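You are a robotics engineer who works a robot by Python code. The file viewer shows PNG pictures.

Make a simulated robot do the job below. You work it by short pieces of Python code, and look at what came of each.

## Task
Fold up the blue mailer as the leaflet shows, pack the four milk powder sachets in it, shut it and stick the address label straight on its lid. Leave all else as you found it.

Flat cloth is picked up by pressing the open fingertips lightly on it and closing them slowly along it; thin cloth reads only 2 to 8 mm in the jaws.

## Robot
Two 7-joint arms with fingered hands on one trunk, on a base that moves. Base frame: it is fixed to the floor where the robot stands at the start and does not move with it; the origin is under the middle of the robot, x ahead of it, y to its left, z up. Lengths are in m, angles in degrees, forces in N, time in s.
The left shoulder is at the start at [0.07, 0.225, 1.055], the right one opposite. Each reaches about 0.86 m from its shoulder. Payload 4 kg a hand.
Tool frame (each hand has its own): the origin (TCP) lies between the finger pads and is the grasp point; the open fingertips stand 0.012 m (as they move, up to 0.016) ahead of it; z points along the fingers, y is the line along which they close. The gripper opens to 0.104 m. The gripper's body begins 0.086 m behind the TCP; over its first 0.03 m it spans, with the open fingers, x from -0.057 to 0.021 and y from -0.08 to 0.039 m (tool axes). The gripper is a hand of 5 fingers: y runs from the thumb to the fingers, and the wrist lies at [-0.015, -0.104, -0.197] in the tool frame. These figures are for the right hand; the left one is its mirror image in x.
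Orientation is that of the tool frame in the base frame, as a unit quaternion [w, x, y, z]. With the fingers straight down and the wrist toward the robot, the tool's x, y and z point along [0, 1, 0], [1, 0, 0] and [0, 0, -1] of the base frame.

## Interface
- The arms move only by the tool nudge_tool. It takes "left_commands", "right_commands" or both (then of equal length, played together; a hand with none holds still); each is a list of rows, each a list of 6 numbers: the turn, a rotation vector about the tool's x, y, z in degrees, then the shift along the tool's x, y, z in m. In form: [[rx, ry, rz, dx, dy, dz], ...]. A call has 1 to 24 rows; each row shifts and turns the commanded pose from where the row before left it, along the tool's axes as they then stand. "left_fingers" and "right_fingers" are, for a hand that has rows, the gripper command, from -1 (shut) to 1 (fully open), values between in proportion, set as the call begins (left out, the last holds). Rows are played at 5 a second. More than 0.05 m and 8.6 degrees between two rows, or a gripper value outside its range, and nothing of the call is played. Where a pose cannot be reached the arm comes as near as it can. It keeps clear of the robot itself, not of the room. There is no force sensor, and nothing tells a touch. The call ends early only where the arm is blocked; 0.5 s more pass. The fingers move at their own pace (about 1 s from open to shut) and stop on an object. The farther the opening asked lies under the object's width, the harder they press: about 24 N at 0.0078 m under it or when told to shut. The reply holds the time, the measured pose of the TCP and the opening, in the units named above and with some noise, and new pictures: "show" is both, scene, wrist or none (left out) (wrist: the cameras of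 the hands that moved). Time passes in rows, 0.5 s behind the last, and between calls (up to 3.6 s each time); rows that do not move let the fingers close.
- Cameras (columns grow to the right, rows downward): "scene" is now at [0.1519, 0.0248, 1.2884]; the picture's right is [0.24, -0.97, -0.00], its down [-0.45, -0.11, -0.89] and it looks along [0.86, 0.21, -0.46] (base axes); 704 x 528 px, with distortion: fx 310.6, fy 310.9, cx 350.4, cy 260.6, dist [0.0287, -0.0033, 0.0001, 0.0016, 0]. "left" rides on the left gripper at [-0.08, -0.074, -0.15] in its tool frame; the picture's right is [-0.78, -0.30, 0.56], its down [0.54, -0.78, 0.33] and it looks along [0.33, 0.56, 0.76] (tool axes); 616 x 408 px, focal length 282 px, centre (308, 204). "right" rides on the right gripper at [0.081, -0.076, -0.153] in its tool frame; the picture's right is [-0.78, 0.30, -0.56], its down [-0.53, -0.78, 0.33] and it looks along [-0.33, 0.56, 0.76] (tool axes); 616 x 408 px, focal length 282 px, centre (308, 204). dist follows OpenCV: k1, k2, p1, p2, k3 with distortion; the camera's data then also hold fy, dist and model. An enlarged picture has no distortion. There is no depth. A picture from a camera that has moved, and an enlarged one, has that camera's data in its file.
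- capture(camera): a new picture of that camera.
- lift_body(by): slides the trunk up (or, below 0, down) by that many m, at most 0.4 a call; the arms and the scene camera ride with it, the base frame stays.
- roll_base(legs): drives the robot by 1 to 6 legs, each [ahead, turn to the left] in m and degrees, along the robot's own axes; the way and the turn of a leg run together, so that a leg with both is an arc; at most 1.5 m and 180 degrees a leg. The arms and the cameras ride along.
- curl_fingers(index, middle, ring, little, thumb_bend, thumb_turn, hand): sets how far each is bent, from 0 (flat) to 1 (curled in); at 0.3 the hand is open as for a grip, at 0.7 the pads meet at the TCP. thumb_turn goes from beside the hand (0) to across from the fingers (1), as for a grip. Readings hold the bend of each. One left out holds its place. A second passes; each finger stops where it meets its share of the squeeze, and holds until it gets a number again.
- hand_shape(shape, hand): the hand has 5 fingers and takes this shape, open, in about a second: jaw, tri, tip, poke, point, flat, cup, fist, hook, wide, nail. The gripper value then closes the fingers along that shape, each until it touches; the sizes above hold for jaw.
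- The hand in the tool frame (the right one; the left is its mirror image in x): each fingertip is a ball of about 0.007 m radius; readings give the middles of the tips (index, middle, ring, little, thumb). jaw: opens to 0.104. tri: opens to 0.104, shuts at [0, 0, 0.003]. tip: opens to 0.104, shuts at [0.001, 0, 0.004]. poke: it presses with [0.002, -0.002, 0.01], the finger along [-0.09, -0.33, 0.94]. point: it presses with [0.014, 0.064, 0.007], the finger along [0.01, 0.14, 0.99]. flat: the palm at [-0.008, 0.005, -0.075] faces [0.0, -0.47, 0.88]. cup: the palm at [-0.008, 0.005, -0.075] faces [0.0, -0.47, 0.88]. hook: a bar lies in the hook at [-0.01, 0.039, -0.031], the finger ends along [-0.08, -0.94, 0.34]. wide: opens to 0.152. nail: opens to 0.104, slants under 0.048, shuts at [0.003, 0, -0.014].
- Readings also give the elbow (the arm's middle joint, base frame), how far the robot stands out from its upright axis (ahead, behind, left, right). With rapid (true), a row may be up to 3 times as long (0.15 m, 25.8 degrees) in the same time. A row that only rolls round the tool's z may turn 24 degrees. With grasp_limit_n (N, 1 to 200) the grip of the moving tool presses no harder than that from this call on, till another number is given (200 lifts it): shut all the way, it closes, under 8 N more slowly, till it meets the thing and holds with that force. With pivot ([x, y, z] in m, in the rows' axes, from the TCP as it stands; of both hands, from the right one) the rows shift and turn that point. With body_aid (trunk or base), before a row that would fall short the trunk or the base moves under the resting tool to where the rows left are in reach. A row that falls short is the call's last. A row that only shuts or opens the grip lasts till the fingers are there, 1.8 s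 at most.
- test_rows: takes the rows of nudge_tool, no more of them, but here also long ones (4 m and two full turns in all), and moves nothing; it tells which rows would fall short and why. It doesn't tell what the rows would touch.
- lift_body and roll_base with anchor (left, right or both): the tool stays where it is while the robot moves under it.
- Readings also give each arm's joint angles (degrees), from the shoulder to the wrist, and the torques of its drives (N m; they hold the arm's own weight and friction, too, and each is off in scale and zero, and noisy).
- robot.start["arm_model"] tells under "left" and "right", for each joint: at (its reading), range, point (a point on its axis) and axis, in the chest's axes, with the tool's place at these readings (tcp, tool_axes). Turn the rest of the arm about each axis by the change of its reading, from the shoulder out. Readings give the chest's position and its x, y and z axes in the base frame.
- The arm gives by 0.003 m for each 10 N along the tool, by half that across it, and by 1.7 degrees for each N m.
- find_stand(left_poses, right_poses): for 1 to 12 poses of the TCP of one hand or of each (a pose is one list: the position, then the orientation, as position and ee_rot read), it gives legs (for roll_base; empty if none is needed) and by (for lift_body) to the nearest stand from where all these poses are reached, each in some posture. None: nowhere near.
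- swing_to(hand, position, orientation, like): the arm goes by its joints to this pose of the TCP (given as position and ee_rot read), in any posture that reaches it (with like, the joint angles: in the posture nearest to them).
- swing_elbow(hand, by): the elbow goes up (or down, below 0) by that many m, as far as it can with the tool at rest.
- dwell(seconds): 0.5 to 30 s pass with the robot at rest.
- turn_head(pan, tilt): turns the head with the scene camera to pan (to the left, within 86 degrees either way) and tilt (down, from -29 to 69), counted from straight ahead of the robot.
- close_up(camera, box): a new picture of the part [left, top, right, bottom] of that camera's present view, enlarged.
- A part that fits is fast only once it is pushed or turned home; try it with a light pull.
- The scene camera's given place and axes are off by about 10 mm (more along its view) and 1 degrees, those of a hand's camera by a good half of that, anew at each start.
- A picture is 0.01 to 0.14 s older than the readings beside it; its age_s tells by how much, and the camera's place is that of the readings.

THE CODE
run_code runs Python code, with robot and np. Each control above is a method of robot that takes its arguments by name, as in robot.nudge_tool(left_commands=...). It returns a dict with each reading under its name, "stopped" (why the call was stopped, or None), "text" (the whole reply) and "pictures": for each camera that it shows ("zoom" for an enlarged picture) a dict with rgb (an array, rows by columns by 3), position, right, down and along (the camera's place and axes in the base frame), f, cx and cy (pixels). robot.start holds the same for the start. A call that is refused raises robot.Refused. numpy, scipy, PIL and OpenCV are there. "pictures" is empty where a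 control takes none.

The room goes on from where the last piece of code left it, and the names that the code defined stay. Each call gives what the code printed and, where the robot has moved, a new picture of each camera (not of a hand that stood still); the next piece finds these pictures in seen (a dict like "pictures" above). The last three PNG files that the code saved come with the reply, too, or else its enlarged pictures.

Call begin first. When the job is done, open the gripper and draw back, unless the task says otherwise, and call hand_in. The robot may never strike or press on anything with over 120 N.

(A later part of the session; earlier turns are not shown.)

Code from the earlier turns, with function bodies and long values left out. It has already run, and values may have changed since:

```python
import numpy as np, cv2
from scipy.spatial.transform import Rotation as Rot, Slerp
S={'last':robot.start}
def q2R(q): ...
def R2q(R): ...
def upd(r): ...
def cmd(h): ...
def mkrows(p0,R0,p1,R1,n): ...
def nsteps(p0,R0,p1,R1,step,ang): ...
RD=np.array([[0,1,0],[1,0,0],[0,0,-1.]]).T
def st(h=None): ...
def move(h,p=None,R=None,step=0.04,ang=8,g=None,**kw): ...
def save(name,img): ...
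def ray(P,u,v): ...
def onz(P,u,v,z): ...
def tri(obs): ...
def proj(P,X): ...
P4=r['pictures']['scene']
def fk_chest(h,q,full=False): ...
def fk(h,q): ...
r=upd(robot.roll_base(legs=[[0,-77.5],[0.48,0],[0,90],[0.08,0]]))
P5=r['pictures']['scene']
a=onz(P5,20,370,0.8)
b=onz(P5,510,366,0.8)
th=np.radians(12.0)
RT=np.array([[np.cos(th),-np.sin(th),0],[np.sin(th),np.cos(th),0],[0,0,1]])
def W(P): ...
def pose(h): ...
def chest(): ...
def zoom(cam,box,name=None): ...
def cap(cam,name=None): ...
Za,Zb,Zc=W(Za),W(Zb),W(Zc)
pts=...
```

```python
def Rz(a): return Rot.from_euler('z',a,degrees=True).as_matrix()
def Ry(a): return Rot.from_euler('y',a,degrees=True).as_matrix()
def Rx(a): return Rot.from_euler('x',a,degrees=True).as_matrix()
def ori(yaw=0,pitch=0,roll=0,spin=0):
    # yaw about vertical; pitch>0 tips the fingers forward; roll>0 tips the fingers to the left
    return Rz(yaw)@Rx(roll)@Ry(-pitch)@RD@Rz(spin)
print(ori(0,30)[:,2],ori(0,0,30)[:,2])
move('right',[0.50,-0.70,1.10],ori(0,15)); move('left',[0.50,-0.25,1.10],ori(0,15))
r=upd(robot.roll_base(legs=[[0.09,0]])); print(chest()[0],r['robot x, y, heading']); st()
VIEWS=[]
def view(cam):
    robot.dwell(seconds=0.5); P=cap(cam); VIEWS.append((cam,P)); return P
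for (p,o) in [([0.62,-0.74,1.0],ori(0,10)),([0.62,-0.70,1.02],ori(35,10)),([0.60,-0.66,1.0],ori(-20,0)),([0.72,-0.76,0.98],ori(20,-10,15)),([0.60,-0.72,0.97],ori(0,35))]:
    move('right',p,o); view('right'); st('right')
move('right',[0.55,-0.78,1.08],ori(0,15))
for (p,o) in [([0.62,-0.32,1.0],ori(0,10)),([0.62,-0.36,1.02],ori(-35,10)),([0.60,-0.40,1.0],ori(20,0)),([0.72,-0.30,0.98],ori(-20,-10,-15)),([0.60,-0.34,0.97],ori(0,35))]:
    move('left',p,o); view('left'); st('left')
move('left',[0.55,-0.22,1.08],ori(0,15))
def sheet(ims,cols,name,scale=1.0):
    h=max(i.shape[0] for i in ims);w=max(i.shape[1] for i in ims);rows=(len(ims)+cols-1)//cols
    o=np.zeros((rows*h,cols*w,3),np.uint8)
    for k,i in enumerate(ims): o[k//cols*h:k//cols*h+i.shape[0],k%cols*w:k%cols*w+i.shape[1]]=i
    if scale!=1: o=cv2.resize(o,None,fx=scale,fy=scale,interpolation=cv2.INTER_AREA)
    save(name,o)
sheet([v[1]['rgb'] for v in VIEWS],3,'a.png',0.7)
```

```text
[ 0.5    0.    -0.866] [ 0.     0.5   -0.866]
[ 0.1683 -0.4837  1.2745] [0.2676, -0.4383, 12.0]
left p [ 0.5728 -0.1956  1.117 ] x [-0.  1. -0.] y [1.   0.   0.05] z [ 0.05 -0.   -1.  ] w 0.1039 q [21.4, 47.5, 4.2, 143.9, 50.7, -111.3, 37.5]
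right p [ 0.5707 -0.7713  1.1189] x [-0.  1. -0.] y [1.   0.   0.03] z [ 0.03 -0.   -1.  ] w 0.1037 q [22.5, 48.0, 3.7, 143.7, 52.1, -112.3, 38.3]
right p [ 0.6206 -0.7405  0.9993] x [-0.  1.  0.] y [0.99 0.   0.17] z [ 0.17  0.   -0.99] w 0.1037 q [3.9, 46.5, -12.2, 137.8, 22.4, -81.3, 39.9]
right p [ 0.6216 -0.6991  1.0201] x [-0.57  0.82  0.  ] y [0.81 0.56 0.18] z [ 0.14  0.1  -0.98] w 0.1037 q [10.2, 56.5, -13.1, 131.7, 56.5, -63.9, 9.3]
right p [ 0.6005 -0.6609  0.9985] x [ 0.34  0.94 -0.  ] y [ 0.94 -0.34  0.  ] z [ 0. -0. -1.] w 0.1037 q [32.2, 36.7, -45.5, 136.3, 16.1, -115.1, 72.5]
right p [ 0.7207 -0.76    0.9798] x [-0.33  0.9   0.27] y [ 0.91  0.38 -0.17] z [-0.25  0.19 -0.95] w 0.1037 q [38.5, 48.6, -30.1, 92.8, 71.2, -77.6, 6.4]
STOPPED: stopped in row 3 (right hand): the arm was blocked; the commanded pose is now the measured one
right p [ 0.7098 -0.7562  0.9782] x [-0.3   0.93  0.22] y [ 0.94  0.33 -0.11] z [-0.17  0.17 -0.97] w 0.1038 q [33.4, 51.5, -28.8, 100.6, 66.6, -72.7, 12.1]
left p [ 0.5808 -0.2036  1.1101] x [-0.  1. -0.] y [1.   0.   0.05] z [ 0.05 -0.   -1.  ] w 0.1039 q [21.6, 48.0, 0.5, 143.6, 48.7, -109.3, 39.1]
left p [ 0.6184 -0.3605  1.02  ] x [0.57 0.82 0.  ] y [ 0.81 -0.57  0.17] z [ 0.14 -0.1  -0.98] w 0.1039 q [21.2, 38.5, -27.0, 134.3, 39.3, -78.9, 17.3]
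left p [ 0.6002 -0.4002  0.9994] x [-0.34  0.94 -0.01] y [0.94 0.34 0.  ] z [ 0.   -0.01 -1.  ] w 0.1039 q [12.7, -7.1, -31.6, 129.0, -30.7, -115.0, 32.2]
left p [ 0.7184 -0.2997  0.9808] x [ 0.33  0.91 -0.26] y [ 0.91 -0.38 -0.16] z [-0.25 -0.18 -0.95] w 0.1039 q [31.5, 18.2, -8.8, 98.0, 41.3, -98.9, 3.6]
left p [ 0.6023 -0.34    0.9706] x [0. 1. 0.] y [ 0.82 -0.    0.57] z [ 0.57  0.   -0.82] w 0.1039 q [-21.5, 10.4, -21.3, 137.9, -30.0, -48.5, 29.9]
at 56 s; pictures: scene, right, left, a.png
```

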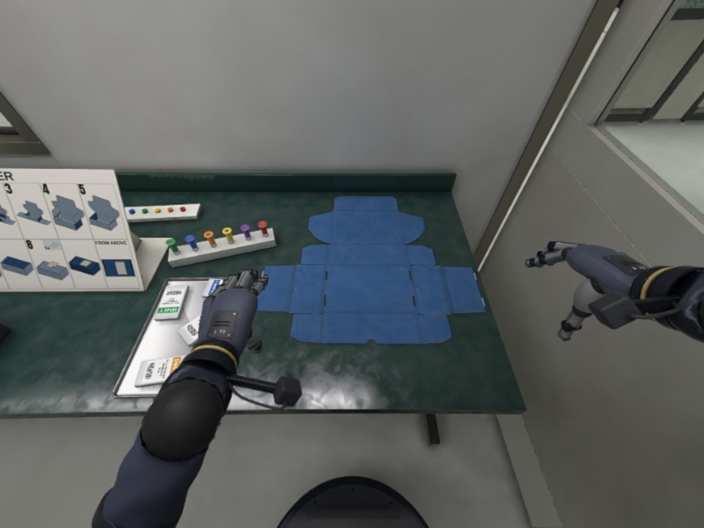

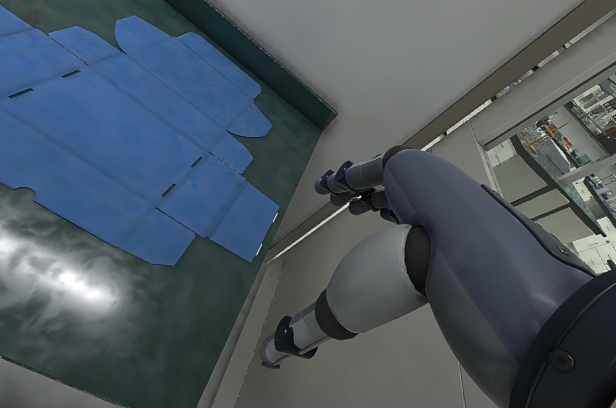

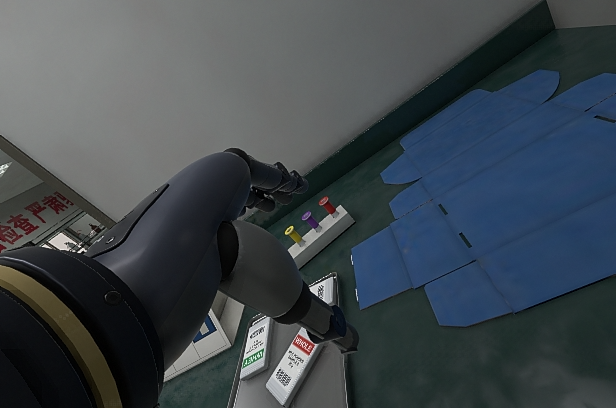

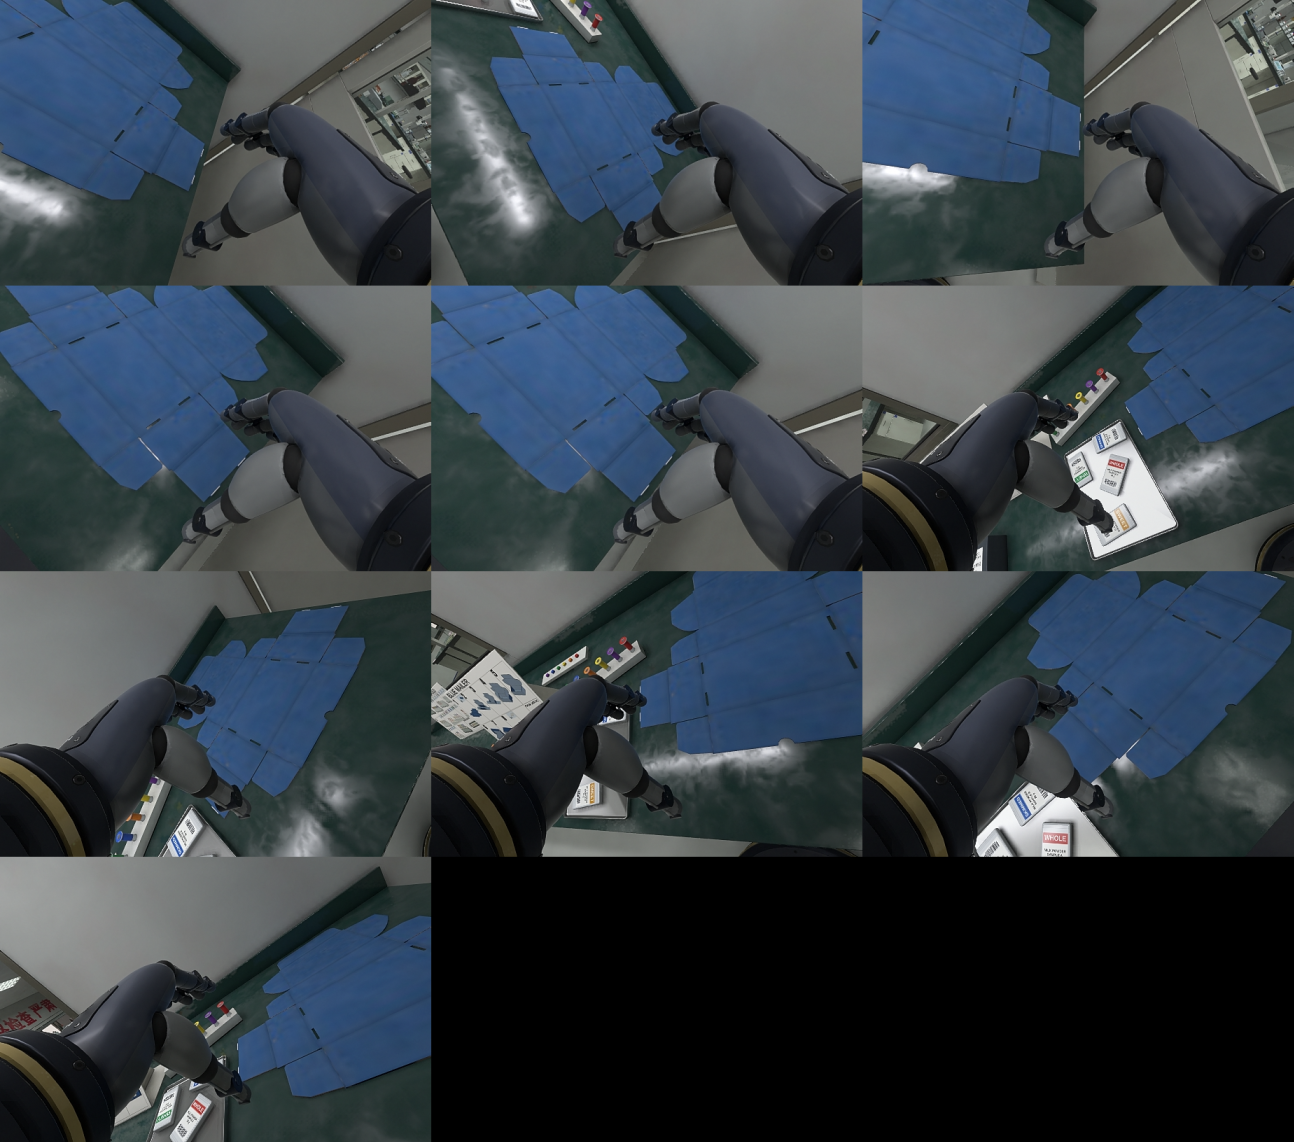

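```python
print(fk('right',[33.4,51.5,-28.8,100.6,66.6,-72.7,12.1])[2]); st(); print(RT.T@S['last']['right_elbow'],S['last']['stands out'])
r=upd(robot.turn_head(pan=-75,tilt=35)); P6=W(r['pictures']['scene'])
```

```text
[[ 0.2397 -0.6393  1.274 ]
 [ 0.2398 -0.7093  1.2739]
 [ 0.2737 -0.7867  1.2224]
 [ 0.3717 -0.9614  1.1056]
 [ 0.4672 -0.9321  1.1218]
 [ 0.6485 -0.8396  1.1769]
 [ 0.672  -0.821   1.1307]]
left p [ 0.5926 -0.3153  0.9912] x [-0.  1.  0.] y [ 0.85 -0.    0.52] z [ 0.52  0.   -0.85] w 0.1039 q [-19.5, 14.8, -17.9, 143.8, -20.6, -57.8, 26.7]
right p [ 0.5845 -0.7763  1.0572] x [-0.08  1.    0.05] y [0.98 0.07 0.17] z [ 0.17  0.06 -0.98] w 0.1038 q [-18.3, 76.4, 13.0, 143.7, 44.3, -62.9, 52.0]
[ 0.2382 -1.0322  1.1997] [0.489, 0.27, 0.368, 0.624]
at 58 s; pictures: scene
```

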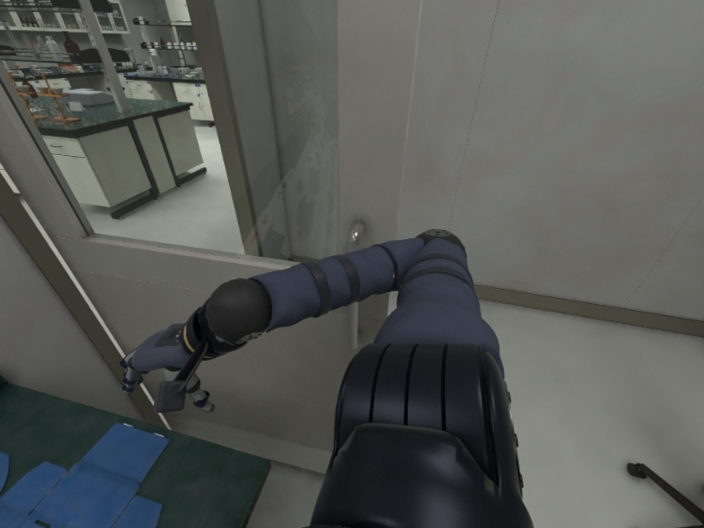

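```python
print(tri([(W(P4),220,87),(P6,358,231)]))
print(tri([(W(P4),246,190),(P6,355,345)]))
o,d=ray(P6,354,236); print(o,d)
for (u,v) in [(400,200),(415,50)]:
    o,d=ray(P6,u,v); print(o+d*(-1.10-o[1])/d[1])
zoom('scene',[300,180,460,360],'a.png')
```

```text
(array([ 0.3712, -1.0737,  1.202 ]), [0.0065, 0.0065])
(array([ 0.378 , -1.0792,  0.8707]), [0.0087, 0.0087])
[ 0.2462 -0.5806  1.4944] [ 0.2136 -0.8339 -0.509 ]
[ 0.2955 -1.1     1.2642]
[ 0.2961 -1.1     1.4821]
at 58 s; pictures: a.png
```

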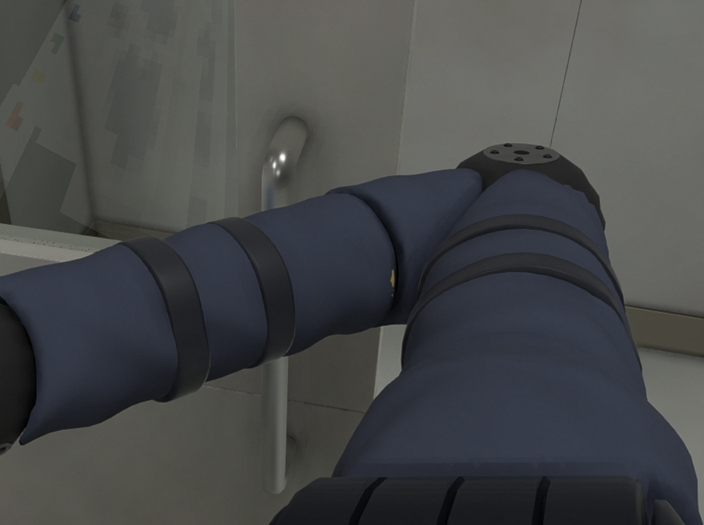

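```python
r=upd(robot.swing_elbow(hand='right',by=-0.12)); print(RT.T@S['last']['right_elbow'],S['last']['stands out'])
move('left',[0.62,-0.20,1.08],ori(0,20))
for pan,tilt in [(0,55),(-25,45),(20,62)]:
    upd(robot.turn_head(pan=pan,tilt=tilt)); view('scene')
r=upd(robot.roll_base(legs=[[0,-20],[-0.35,0],[0,20],[0.33,0]])); print(chest()[0],r['robot x, y, heading']); st()
upd(robot.turn_head(pan=-12,tilt=55)); view('scene')
```

```text
[ 0.238  -0.9818  1.0868] [0.49, 0.27, 0.369, 0.578]
[ 0.1776 -0.3648  1.2738] [0.2478, -0.321, 11.6]
left p [ 0.6022 -0.1951  0.9902] x [0. 1. 0.] y [ 0.86 -0.    0.51] z [ 0.51 -0.   -0.86] w 0.1039 q [-18.7, 15.0, -17.5, 143.8, -19.4, -59.0, 26.3]
right p [ 0.5928 -0.6561  1.0554] x [-0.08  1.    0.05] y [0.98 0.07 0.17] z [ 0.16  0.06 -0.98] w 0.1038 q [-6.8, 55.0, 11.6, 143.6, 44.4, -79.2, 34.6]
at 74 s; pictures: scene, right, left
```

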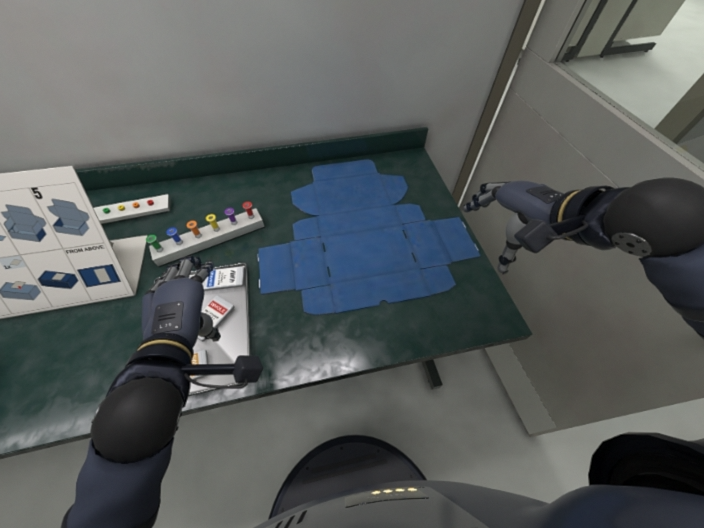

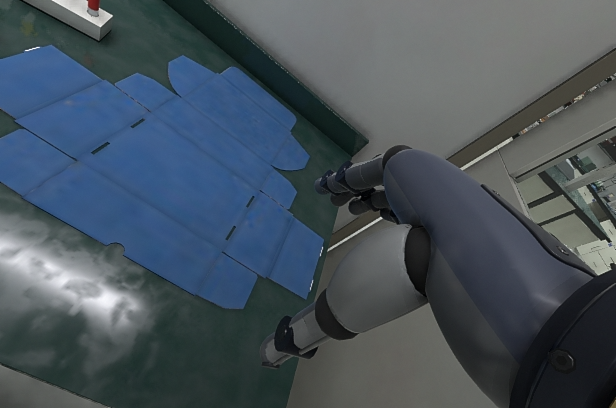

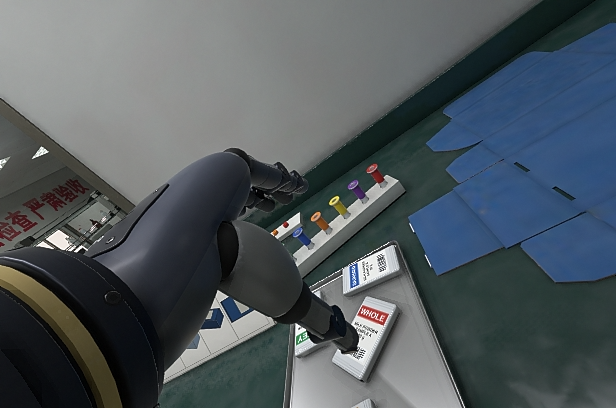

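```python
from scipy.optimize import least_squares
VIEWS.append(('left',W(seen['left']))); VIEWS.append(('right',W(seen['right'])))
CAL={c:np.zeros(6) for c in ['scene','left','right']}
def corr(P,cam,c=None):
    c=CAL[cam] if c is None else c
    A=np.stack([P['right'],P['down'],P['along']],1); u,_,vt=np.linalg.svd(A); A=u@vt
    Q=dict(P); B=A@Rot.from_rotvec(c[:3]).as_matrix()
    Q['position']=P['position']+A@c[3:]; Q['right'],Q['down'],Q['along']=B[:,0],B[:,1],B[:,2]
    return Q
def ortho(P,x0,x1,y0,y1,z,res=0.001):
    xs=np.arange(x1,x0,-res); ys=np.arange(y1,y0,-res)
    X,Y=np.meshgrid(xs,ys,indexing='ij'); G=np.stack([X.ravel(),Y.ravel(),np.full(X.size,z)],1)
    uv=proj(P,G).astype(np.float32); uv[(G-P['position'])@P['along']<0.02]=-10
    return cv2.remap(P['rgb'],uv[:,0].reshape(X.shape),uv[:,1].reshape(X.shape),cv2.INTER_LINEAR)
def blue(im):
    f=im.astype(np.float32); return np.clip(((f[...,2]-f[...,1])/(f.sum(2)+10)-0.02)/0.12,0,1)
feat={k:onz(*o[0],0.8) for k,o in pts.items() if k[0]!='b' and k[:2]!='fw' and k!='notchR'}
feat['notchL']=(feat['notchL']+onz(*pts['notchR'][0],0.8))/2
for k,(u,v) in dict(tuckL=(252,68),tuckR=(424,68),jL=(236,194),jR=(452,196)).items(): feat[k]=onz(Za,u,v,0.8)
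F3={k:v.copy() for k,v in feat.items()}
def match(srch,thr):
    obs=[]
    for i,(cam,P) in enumerate(VIEWS):
        Q=corr(P,cam)
        for k,X in feat.items():
            hw=0.022; T=blue(ortho(Za,X[0]-hw,X[0]+hw+1e-6,X[1]-hw,X[1]+hw+1e-6,0.8))
            Y=F3[k]; uv=proj(Q,Y)[0]; H,Wd=P['rgb'].shape[:2]
            if not(12<uv[0]<Wd-12 and 12<uv[1]<H-12) or (Y-Q['position'])@Q['along']<0.05: continue
            I=blue(ortho(Q,Y[0]-hw-srch,Y[0]+hw+srch+1e-6,Y[1]-hw-srch,Y[1]+hw+srch+1e-6,Y[2]))
            m=cv2.matchTemplate(cv2.GaussianBlur(I,(0,0),1.2),cv2.GaussianBlur(T,(0,0),1.2),cv2.TM_CCOEFF_NORMED)
            a,b=np.unravel_index(m.argmax(),m.shape)
            if m[a,b]<thr or a in(0,m.shape[0]-1) or b in(0,m.shape[1]-1): continue
            da=0.5*(m[a-1,b]-m[a+1,b])/(m[a-1,b]-2*m[a,b]+m[a+1,b]); db=0.5*(m[a,b-1]-m[a,b+1])/(m[a,b-1]-2*m[a,b]+m[a,b+1])
            Z=Y+np.array([srch-(a+da)*0.001,srch-(b+db)*0.001,0]); obs.append((i,k,proj(Q,Z)[0]))
    return obs
keys=list(feat)
def ba(obs):
    def res(x):
        cs=dict(zip(CAL,x[:18].reshape(3,6))); X=dict(zip(keys,x[18:-1].reshape(-1,3)))
        Qs=[corr(P,c,cs[c]) for c,P in VIEWS]
        r=[proj(Qs[i],X[k])[0]-uv for i,k,uv in obs]
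        r.append(x[:18]/np.tile([.02]*3+[.01]*3,3)*0.5); r.append((x[18:-1].reshape(-1,3)[:,2]-x[-1])/0.004)
        return np.concatenate(r)
    x0=np.concatenate([*CAL.values(),*[F3[k] for k in keys],[0.8]])
    s=least_squares(res,x0,loss='soft_l1',f_scale=0.7,x_scale=0.01,max_nfev=25)
    for c,v in zip(list(CAL),s.x[:18].reshape(3,6)): CAL[c]=v.copy()
    for k,v in zip(keys,s.x[18:-1].reshape(-1,3)): F3[k]=v.copy()
    e=np.linalg.norm(s.fun[:2*len(obs)].reshape(-1,2),axis=1); print(len(obs),'median',np.median(e),'90%',np.percentile(e,90),'z',s.x[-1])
    return e
for srch,thr in [(0.025,0.9),(0.008,0.9)]:
    obs=match(srch,thr); e=ba(obs)
print(CAL)
for k in keys: print(k,F3[k],sum(o[1]==k for o in obs))
print([(i,VIEWS[i][0],round(float(np.median([ee for o,ee in zip(obs,e) if o[0]==i] or [0])),2),sum(o[0]==i for o in obs)) for i in range(len(VIEWS))])
```

```text
223 median 0.653451749585934 90% 12.115959678853034 z 0.7851962247899824
214 median 0.36732744318528077 90% 1.127772329204334 z 0.783708047289121
{'scene': array([-0.0018,  0.0036, -0.0066, -0.0139, -0.0028,  0.0146]), 'left': array([ 0.    ,  0.0027, -0.0072, -0.0049,  0.0044, -0.0165]), 'right': array([ 0.0001,  0.009 , -0.0108, -0.0005, -0.0005, -0.0018])}
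slotLF [ 0.7514 -0.4081  0.7819] 9
slotLB [ 0.8318 -0.408   0.7826] 10
slotRF [ 0.7497 -0.637   0.7839] 8
slotRB [ 0.8313 -0.6364  0.7831] 8
notchL [ 0.6148 -0.5168  0.7837] 0
inFL [ 0.7202 -0.2351  0.7833] 7
inBL [ 0.8631 -0.2357  0.7837] 9
inFR [ 0.7193 -0.8105  0.7819] 10
inBR [ 0.8617 -0.8118  0.7834] 10
swFL [ 0.713  -0.3208  0.7832] 13
swBL [ 0.8686 -0.3206  0.7839] 10
swFR [ 0.6998 -0.7077  0.7837] 0
swBR [ 0.8673 -0.7268  0.7831] 12
earFL [ 0.6514 -0.333   0.7837] 11
earFR [ 0.6502 -0.7112  0.7827] 11
earBL [ 0.9288 -0.3329  0.785 ] 12
earBR [ 0.9298 -0.7151  0.7843] 10
wingL [ 1.0635 -0.3418  0.7853] 12
wingR [ 1.0647 -0.7056  0.7848] 11
tuckL [ 1.16   -0.425   0.7858] 10
tuckR [ 1.1614 -0.6258  0.7865] 11
jL [ 0.9511 -0.4123  0.7819] 9
jR [ 0.9488 -0.639   0.7845] 11
[(0, 'right', 0.94, 12), (1, 'right', 0.3, 15), (2, 'right', 0.71, 9), (3, 'right', 0.63, 13), (4, 'right', 0.59, 12), (5, 'left', 0.4, 11), (6, 'left', 0.58, 15), (7, 'left', 0.63, 11), (8, 'left', 1.16, 12), (9, 'left', 0.46, 14), (10, 'scene', 0.14, 16), (11, 'scene', 0.13, 15), (12, 'scene', 0.17, 14), (13, 'scene', 0.2, 15), (14, 'left', 0.29, 11), (15, 'right', 0.31, 19)]
at 74 s; pictures: none, as the robot has not moved
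```

```python
def zoom(cam,box,name=None):
    r=robot.close_up(camera=cam,box=[int(b) for b in box]); p=corr(W(r['pictures']['zoom']),cam)
    if name: save(name,p['rgb'])
    return p
def cap(cam,name=None):
    r=robot.capture(camera=cam); p=corr(W(r['pictures'][cam]),cam)
    if name: save(name,p['rgb'])
    return p
def tips(h):
    p,R=pose(h); return p+np.array(S['last'][h+'_fingertips'])@R.T
def tl(h,i=0): return np.array(S['last'][h+'_fingertips'][i])
CMD={}
def sync(*hs):
    for h in hs or ['left','right']: CMD[h]=pose(h)
def interp(w0,w1,n,pt=None):
    pt=np.zeros(3) if pt is None else np.array(pt)
    (p0,R0),(p1,R1)=w0,w1; rv=Rot.from_matrix(R0.T@R1).as_rotvec(); a=p0+R0@pt; b=p1+R1@pt; o=[]
    for i in range(1,n+1):
        R=R0@Rot.from_rotvec(rv*i/n).as_matrix(); o.append((a+(b-a)*i/n-R@pt,R))
    return o
def torows(w0,ws):
    rows=[];p,R=w0
    for p1,R1 in ws:
        rows.append([float(x) for x in list(np.degrees(Rot.from_matrix(R.T@R1).as_rotvec()))+list(R.T@(p1-p))]); p,R=p1,R1
    return rows
def play(paths,g=None,quiet=False,**kw):
    # paths: hand -> list of (p,R), equal length
    n=len(next(iter(paths.values()))); ok=True
    for i in range(0,n,24):
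        a={}
        for h,ws in paths.items():
            a[h+'_commands']=torows(CMD[h],ws[i:i+24]); CMD[h]=ws[i:i+24][-1]
            if g and h in g: a[h+'_fingers']=g[h]
        r=upd(robot.nudge_tool(**a,**kw))
        first=r['text'].split('time:')[0].strip()
        odd=[l for l in r['text'].split('\n') if 'short' in l or 'could not' in l or 'blocked' in l]
        if r.get('stopped') or odd:
            print('!!',first,odd); sync(*paths); ok=False; break
    for h in paths:
        e=pose(h)[0]-CMD[h][0]
        if np.linalg.norm(e)>0.004 and not quiet: print('  off',h,e)
    return ok
def seg(w0,w1,step,ang,pt=None):
    n=nsteps(w0[0],w0[1],w1[0],w1[1],step,ang)
    if pt is not None: n=max(n,int(np.ceil(np.linalg.norm(w1[0]+w1[1]@pt-w0[0]-w0[1]@pt)/step-1e-9)))
    return n
def go(h,p=None,R=None,pt=None,step=0.035,ang=7,g=None,d=None,**kw):
    # put the tool point pt at p (or shift by d)
    w0=CMD[h]; R=w0[1] if R is None else R; t=np.zeros(3) if pt is None else np.array(pt)
    p=w0[0]+w0[1]@t if p is None else np.array(p,float)
    if d is not None: p=p+np.array(d)
    w1=(p-R@t,R)
    return play({h:interp(w0,w1,seg(w0,w1,step,ang,t),t)},g=None if g is None else {h:g},**kw)
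def shape(h,s): upd(robot.hand_shape(shape=s,hand=h))
def curl(h,**k): upd(robot.curl_fingers(hand=h,**k))
def lift(by): upd(robot.lift_body(by=by)); sync()
lift(0.07)
print(go('left',[0.64,-0.22,1.05],ori(0,10)),go('right',[0.66,-0.52,1.03],ori(80,20))); st()
P=cap('scene'); uv=proj(P,pose('right')[0]+[0,-0.04,0.04])[0]; ims=[]
for s in ['jaw','point','poke','nail','hook','flat']:
    shape('right',s); print(s,S['last']['right_bend'],S['last']['right_fingertips'])
    Z=zoom('scene',[uv[0]-80,uv[1]-60,uv[0]+80,uv[1]+60]); im=Z['rgb'].copy()
    for q in proj(Z,tips('right')): cv2.circle(im,(int(q[0]),int(q[1])),3,(255,0,0),-1)
    ims.append(im)
sheet(ims,3,'a.png',0.7)
```

```text
True True
left p [ 0.6407 -0.22    1.0499] x [ 0.  1. -0.] y [ 0.98 -0.    0.18] z [ 0.18 -0.   -0.98] w 0.104 q [7.0, 12.0, -21.4, 133.3, -5.1, -92.0, 23.8]
right p [ 0.6589 -0.5206  1.0327] x [-0.99  0.17 -0.  ] y [0.16 0.93 0.34] z [ 0.06  0.34 -0.94] w 0.1038 q [24.1, 41.4, -24.2, 99.5, 94.7, -70.2, -57.8]
jaw [0.3, 0.3, 0.3, 0.3, 0.3, 0.97] [[0.0062, 0.059, 0.0032], [-0.0106, 0.0592, 0.0031], [-0.0274, 0.0595, 0.0002], [-0.0424, 0.0568, -0.019], [-0.0005, -0.0587, 0.0021]]
point [0.27, 0.98, 0.97, 0.96, 0.99, 0.57] [[0.0128, 0.0622, 0.0027], [-0.0093, -0.0062, -0.055], [-0.0249, -0.0102, -0.0594], [-0.0367, -0.01, -0.0627], [0.0183, 0.0334, -0.0277]]
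poke [0.7, 0.9, 0.92, 0.93, 1.0, 0.95] [[0.0024, 0.0055, 0.004], [-0.009, -0.0038, -0.0409], [-0.0251, -0.0067, -0.0498], [-0.0391, -0.0097, -0.056], [0.0103, 0.0017, -0.0395]]
nail [0.31, 0.93, 0.95, 0.96, 0.34, 0.98] [[0.0001, 0.057, 0.0035], [-0.0089, -0.0032, -0.0473], [-0.0253, -0.0074, -0.0558], [-0.037, -0.008, -0.0621], [0.0004, -0.057, 0.0021]]
hook [0.58, 0.51, 0.54, 0.61, 0.77, 0.14] [[0.0076, 0.0342, -0.0157], [-0.0098, 0.0392, -0.0101], [-0.0281, 0.0346, -0.0136], [-0.0471, 0.0258, -0.0281], [0.0492, 0.0492, -0.0423]]
flat [0.01, 0.02, 0.06, 0.09, 0.32, 0.04] [[0.0129, 0.0945, -0.0243], [-0.0109, 0.1042, -0.0169], [-0.0319, 0.0924, -0.0182], [-0.0532, 0.0712, -0.0311], [0.0418, 0.0561, -0.0467]]
at 87 s; pictures: scene, right, left, a.png
```

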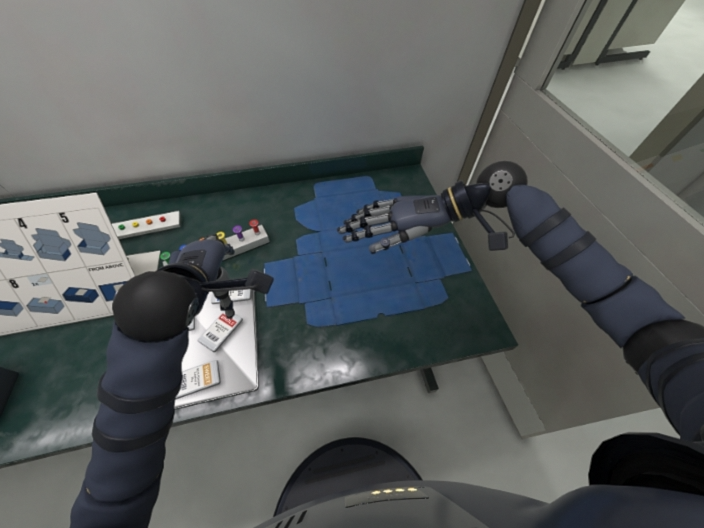

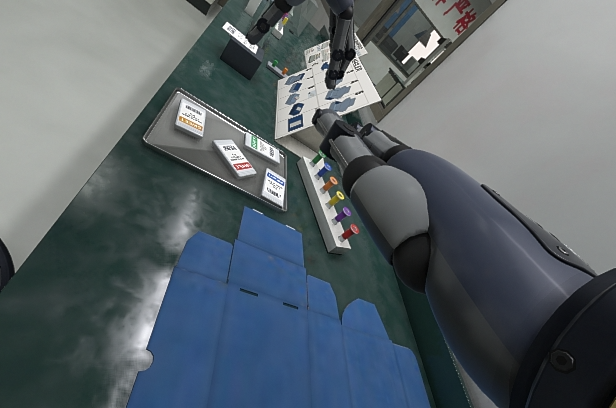

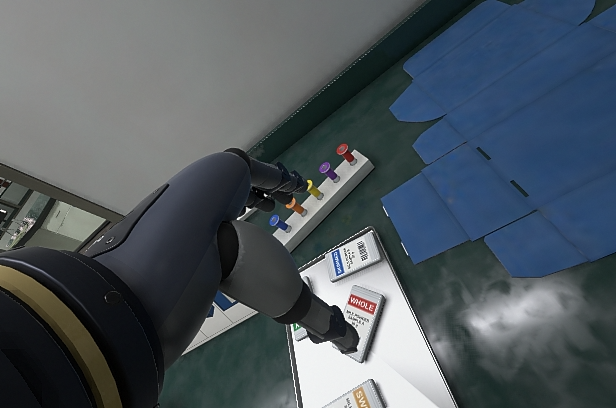

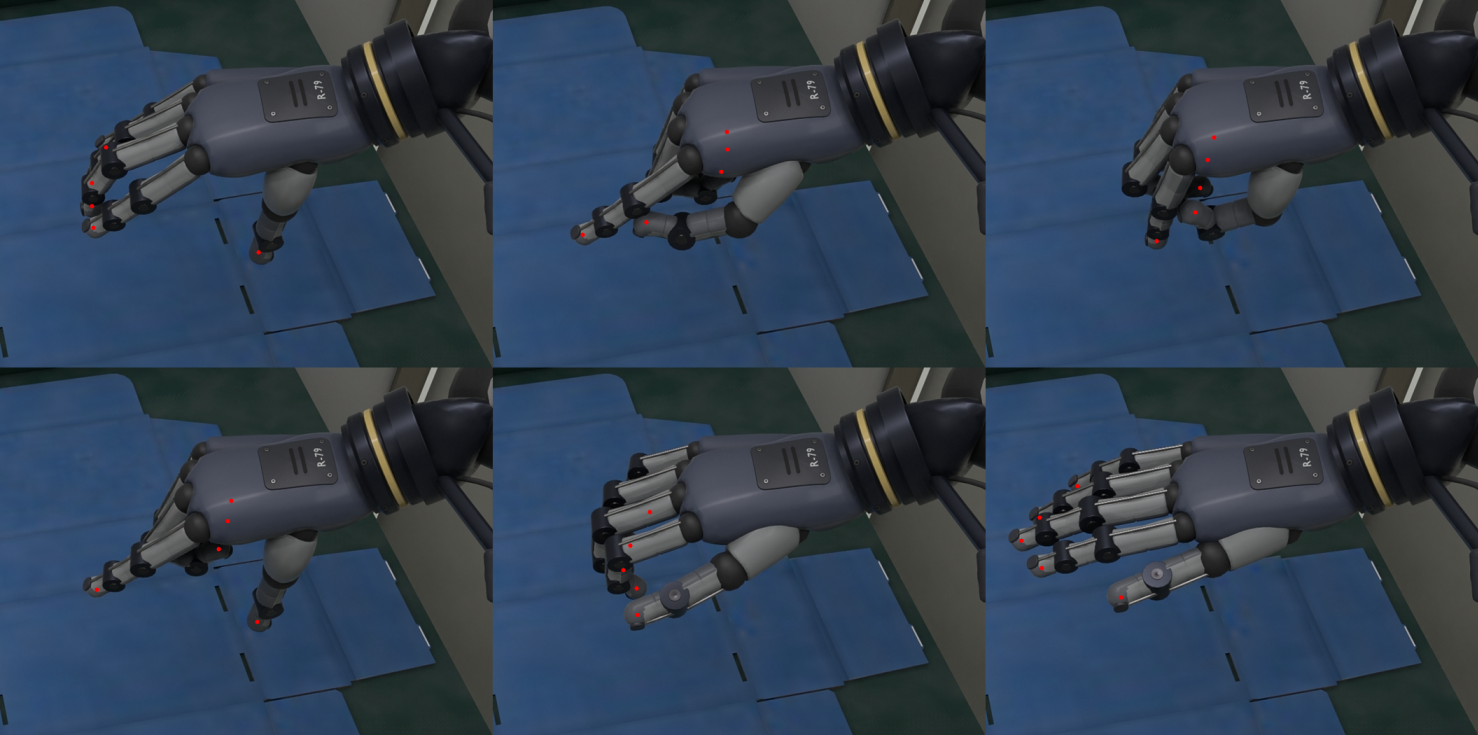

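```python
shape('right','jaw')
Pc=cap('scene')['position']; p=np.array([0.62,-0.45,1.12])
x=Pc-p; x/=np.linalg.norm(x); z=np.array([0.45,0.75,0.0]); z-=x*(z@x); z/=np.linalg.norm(z); Rs=np.stack([x,np.cross(z,x),z],1); print(Rs)
go('left',[0.62,-0.12,1.08],ori(0,10))
print(go('right',p,Rs)); st('right')
def toolview(h,cam='scene',xs=0.005,res=0.0003,yr=(-0.08,0.12),zr=(-0.14,0.03),sz=62):
    P=cap(cam); p,R=pose(h); uv=proj(P,p+R@[0,(yr[0]+yr[1])/2,(zr[0]+zr[1])/2])[0]
    Z=zoom(cam,[uv[0]-sz*1.33,uv[1]-sz,uv[0]+sz*1.33,uv[1]+sz])
    ys=np.arange(yr[0],yr[1],res); zs=np.arange(zr[0],zr[1],res); Zz,Y=np.meshgrid(zs,ys,indexing='ij')
    G=p+np.stack([np.full(Y.size,xs),Y.ravel(),Zz.ravel()],1)@R.T; u=proj(Z,G).astype(np.float32)
    im=cv2.remap(Z['rgb'],u[:,0].reshape(Y.shape),u[:,1].reshape(Y.shape),cv2.INTER_LINEAR)
    im=(255*(im/255.)**0.7).astype(np.uint8)
    for y in np.arange(-0.08,0.121,0.02):
        for z in np.arange(-0.14,0.031,0.02): cv2.circle(im,(int((y-yr[0])/res),int((z-zr[0])/res)),2 if abs(y)+abs(z)>1e-6 else 4,(255,255,0),-1)
    for t in S['last'][h+'_fingertips']: cv2.circle(im,(int((t[1]-yr[0])/res),int((t[2]-zr[0])/res)),3,(255,0,0),-1)
    return im
def grip(h,g,**kw): return play({h:[CMD[h]]},g={h:g},**kw)
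ims=[]
for s,g in [('jaw',None),('jaw',-0.8),('point',None),('poke',None),('nail',-0.3),('nail',-0.9)]:
    shape('right',s)
    if g is not None: grip('right',g)
    print(s,g,S['last']['right_bend'],S['last']['right_fingertips'],S['last']['right_width']); ims.append(toolview('right'))
sheet(ims,3,'a.png',0.8)
```

```text
[[-0.5948  0.6863  0.4186]
 [ 0.1567 -0.4118  0.8977]
 [ 0.7884  0.5996  0.1374]]
True
right p [ 0.6198 -0.4503  1.1213] x [-0.59  0.16  0.79] y [ 0.69 -0.41  0.6 ] z [0.42 0.9  0.14] w 0.0964 q [-17.5, 1.8, -1.9, 110.6, 135.1, -37.7, -62.2]
jaw None [0.3, 0.3, 0.3, 0.3, 0.33, 0.97] [[0.0063, 0.0592, 0.0032], [-0.0113, 0.0592, 0.0042], [-0.0283, 0.0606, -0.0011], [-0.0431, 0.0563, -0.0194], [-0.0001, -0.0587, 0.0026]] 0.0964
jaw -0.8 [0.67, 0.66, 0.65, 0.66, 0.66, 1.0] [[0.0059, 0.0119, 0.0031], [-0.0109, 0.0121, 0.0031], [-0.0277, 0.0134, 0.001], [-0.0421, 0.0151, -0.0121], [-0.0006, -0.0128, 0.0027]] 0.0108
point None [0.28, 0.96, 0.98, 0.96, 1.0, 0.59] [[0.012, 0.06, 0.0024], [-0.0104, -0.0074, -0.0515], [-0.0255, -0.0107, -0.0604], [-0.0379, -0.0098, -0.0608], [0.0178, 0.0327, -0.0274]] 0.0001
poke None [0.69, 0.91, 0.92, 0.93, 1.0, 0.93] [[0.0022, 0.0024, 0.0042], [-0.0089, -0.0036, -0.0455], [-0.025, -0.007, -0.0509], [-0.038, -0.0076, -0.0567], [0.0115, -0.0012, -0.0373]] 0.0001
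nail -0.3 [0.69, 0.93, 0.95, 0.96, 0.46, 1.0] [[0.0009, 0.0236, -0.0139], [-0.0098, -0.0027, -0.0479], [-0.0248, -0.0069, -0.0545], [-0.0368, -0.0076, -0.062], [0.0007, -0.0264, -0.0147]] 0.036
nail -0.9 [0.74, 0.93, 0.95, 0.96, 0.5, 1.0] [[0.004, 0.0099, -0.0141], [-0.0087, -0.0038, -0.0472], [-0.0248, -0.0069, -0.0545], [-0.0368, -0.0076, -0.062], [0.0021, -0.011, -0.015]] 0.006
at 106 s; pictures: scene, right, left, a.png
```

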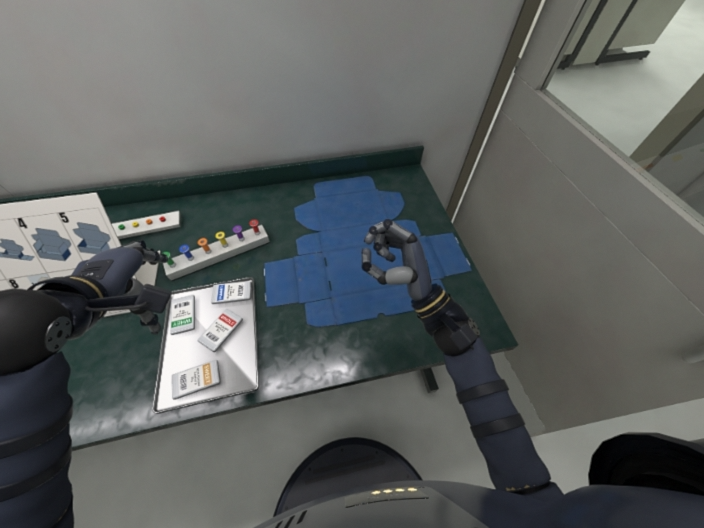

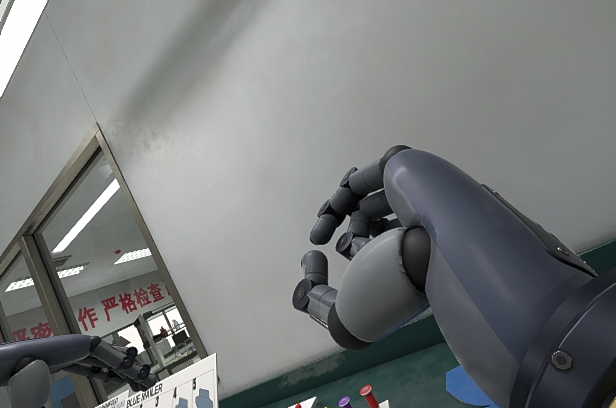

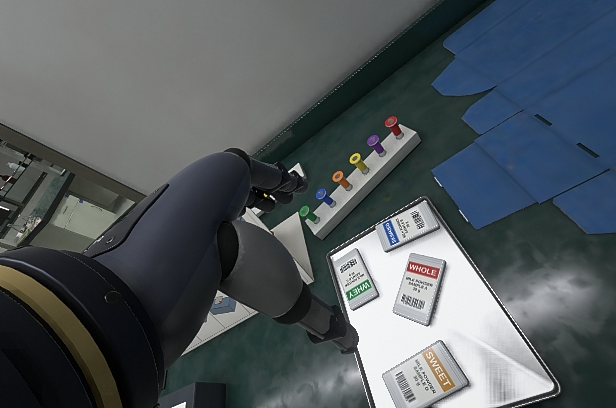

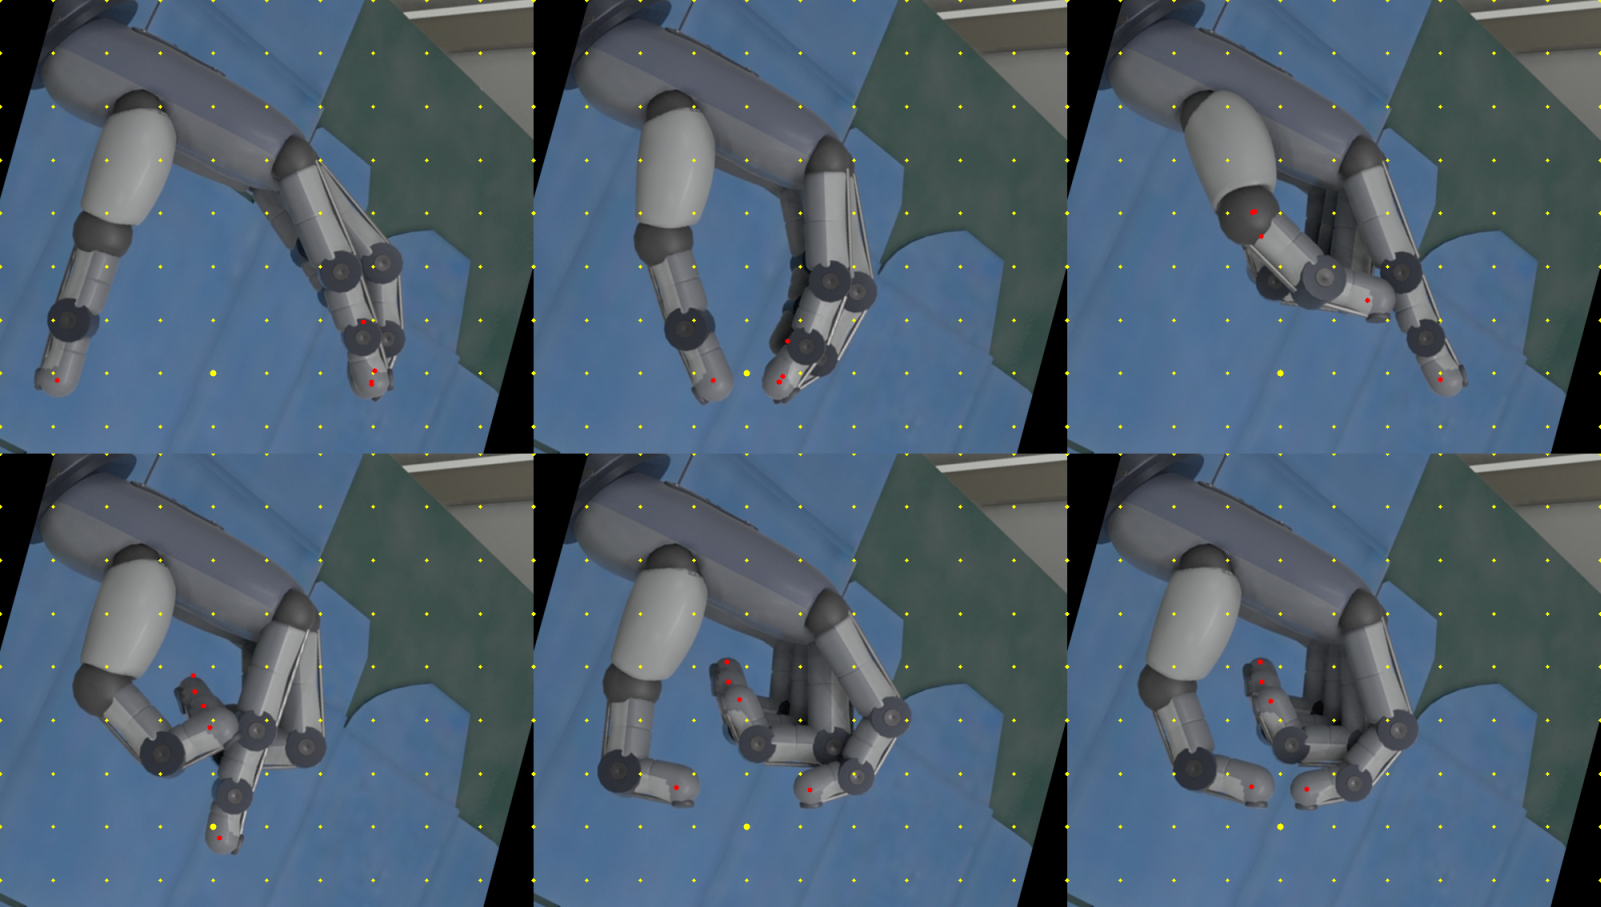

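```python
shape('right','jaw')
go('right',[0.56,-0.76,1.05],ori(10,10))
upd(robot.turn_head(pan=-12,tilt=55))
def zoomat(cam,X,half,name=None):
    P=cap(cam); uv=proj(P,X)[0]; H,Wd=P['rgb'].shape[:2]; hx=half*Wd/H
    u=min(max(uv[0],hx),Wd-hx); v=min(max(uv[1],half),H-half)
    return zoom(cam,[u-hx,v-half,u+hx,v+half],name)
def gridortho(P,x0,x1,y0,y1,z,res=0.0005,gs=0.05,gam=0.8):
    im=ortho(P,x0,x1,y0,y1,z,res); im=(255*(im/255.)**gam).astype(np.uint8)
    for x in np.arange(np.ceil(x0/gs)*gs,x1,gs):
        cv2.putText(im,'%.2f'%x,(2,int((x1-x)/res)+4),0,0.4,(255,255,0),1)
        for y in np.arange(np.ceil(y0/gs)*gs,y1,gs): cv2.circle(im,(int(round((y1-y)/res)),int(round((x1-x)/res))),1,(255,255,0),-1)
    for y in np.arange(np.ceil(y0/gs)*gs,y1,gs): cv2.putText(im,'%.2f'%y,(int((y1-y)/res)-18,12),0,0.4,(255,255,0),1)
    return im
Z=zoomat('scene',[0.8,-0.5,0.783],105)
save('a.png',gridortho(Z,0.45,1.2,-0.87,-0.12,0.7835,0.0006))
st()
```

```text
left p [ 0.6199 -0.1197  1.0807] x [ 0.  1. -0.] y [ 0.98 -0.    0.18] z [ 0.18 -0.   -0.98] w 0.104 q [2.8, 22.3, -1.3, 140.2, 14.8, -93.4, 17.8]
right p [ 0.5582 -0.7607  1.0529] x [-0.17  0.98  0.  ] y [0.97 0.17 0.17] z [ 0.17  0.03 -0.99] w 0.1018 q [-46.0, 54.9, 37.7, 131.0, 58.0, -48.7, 7.6]
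at 112 s; pictures: scene, right, a.png
```

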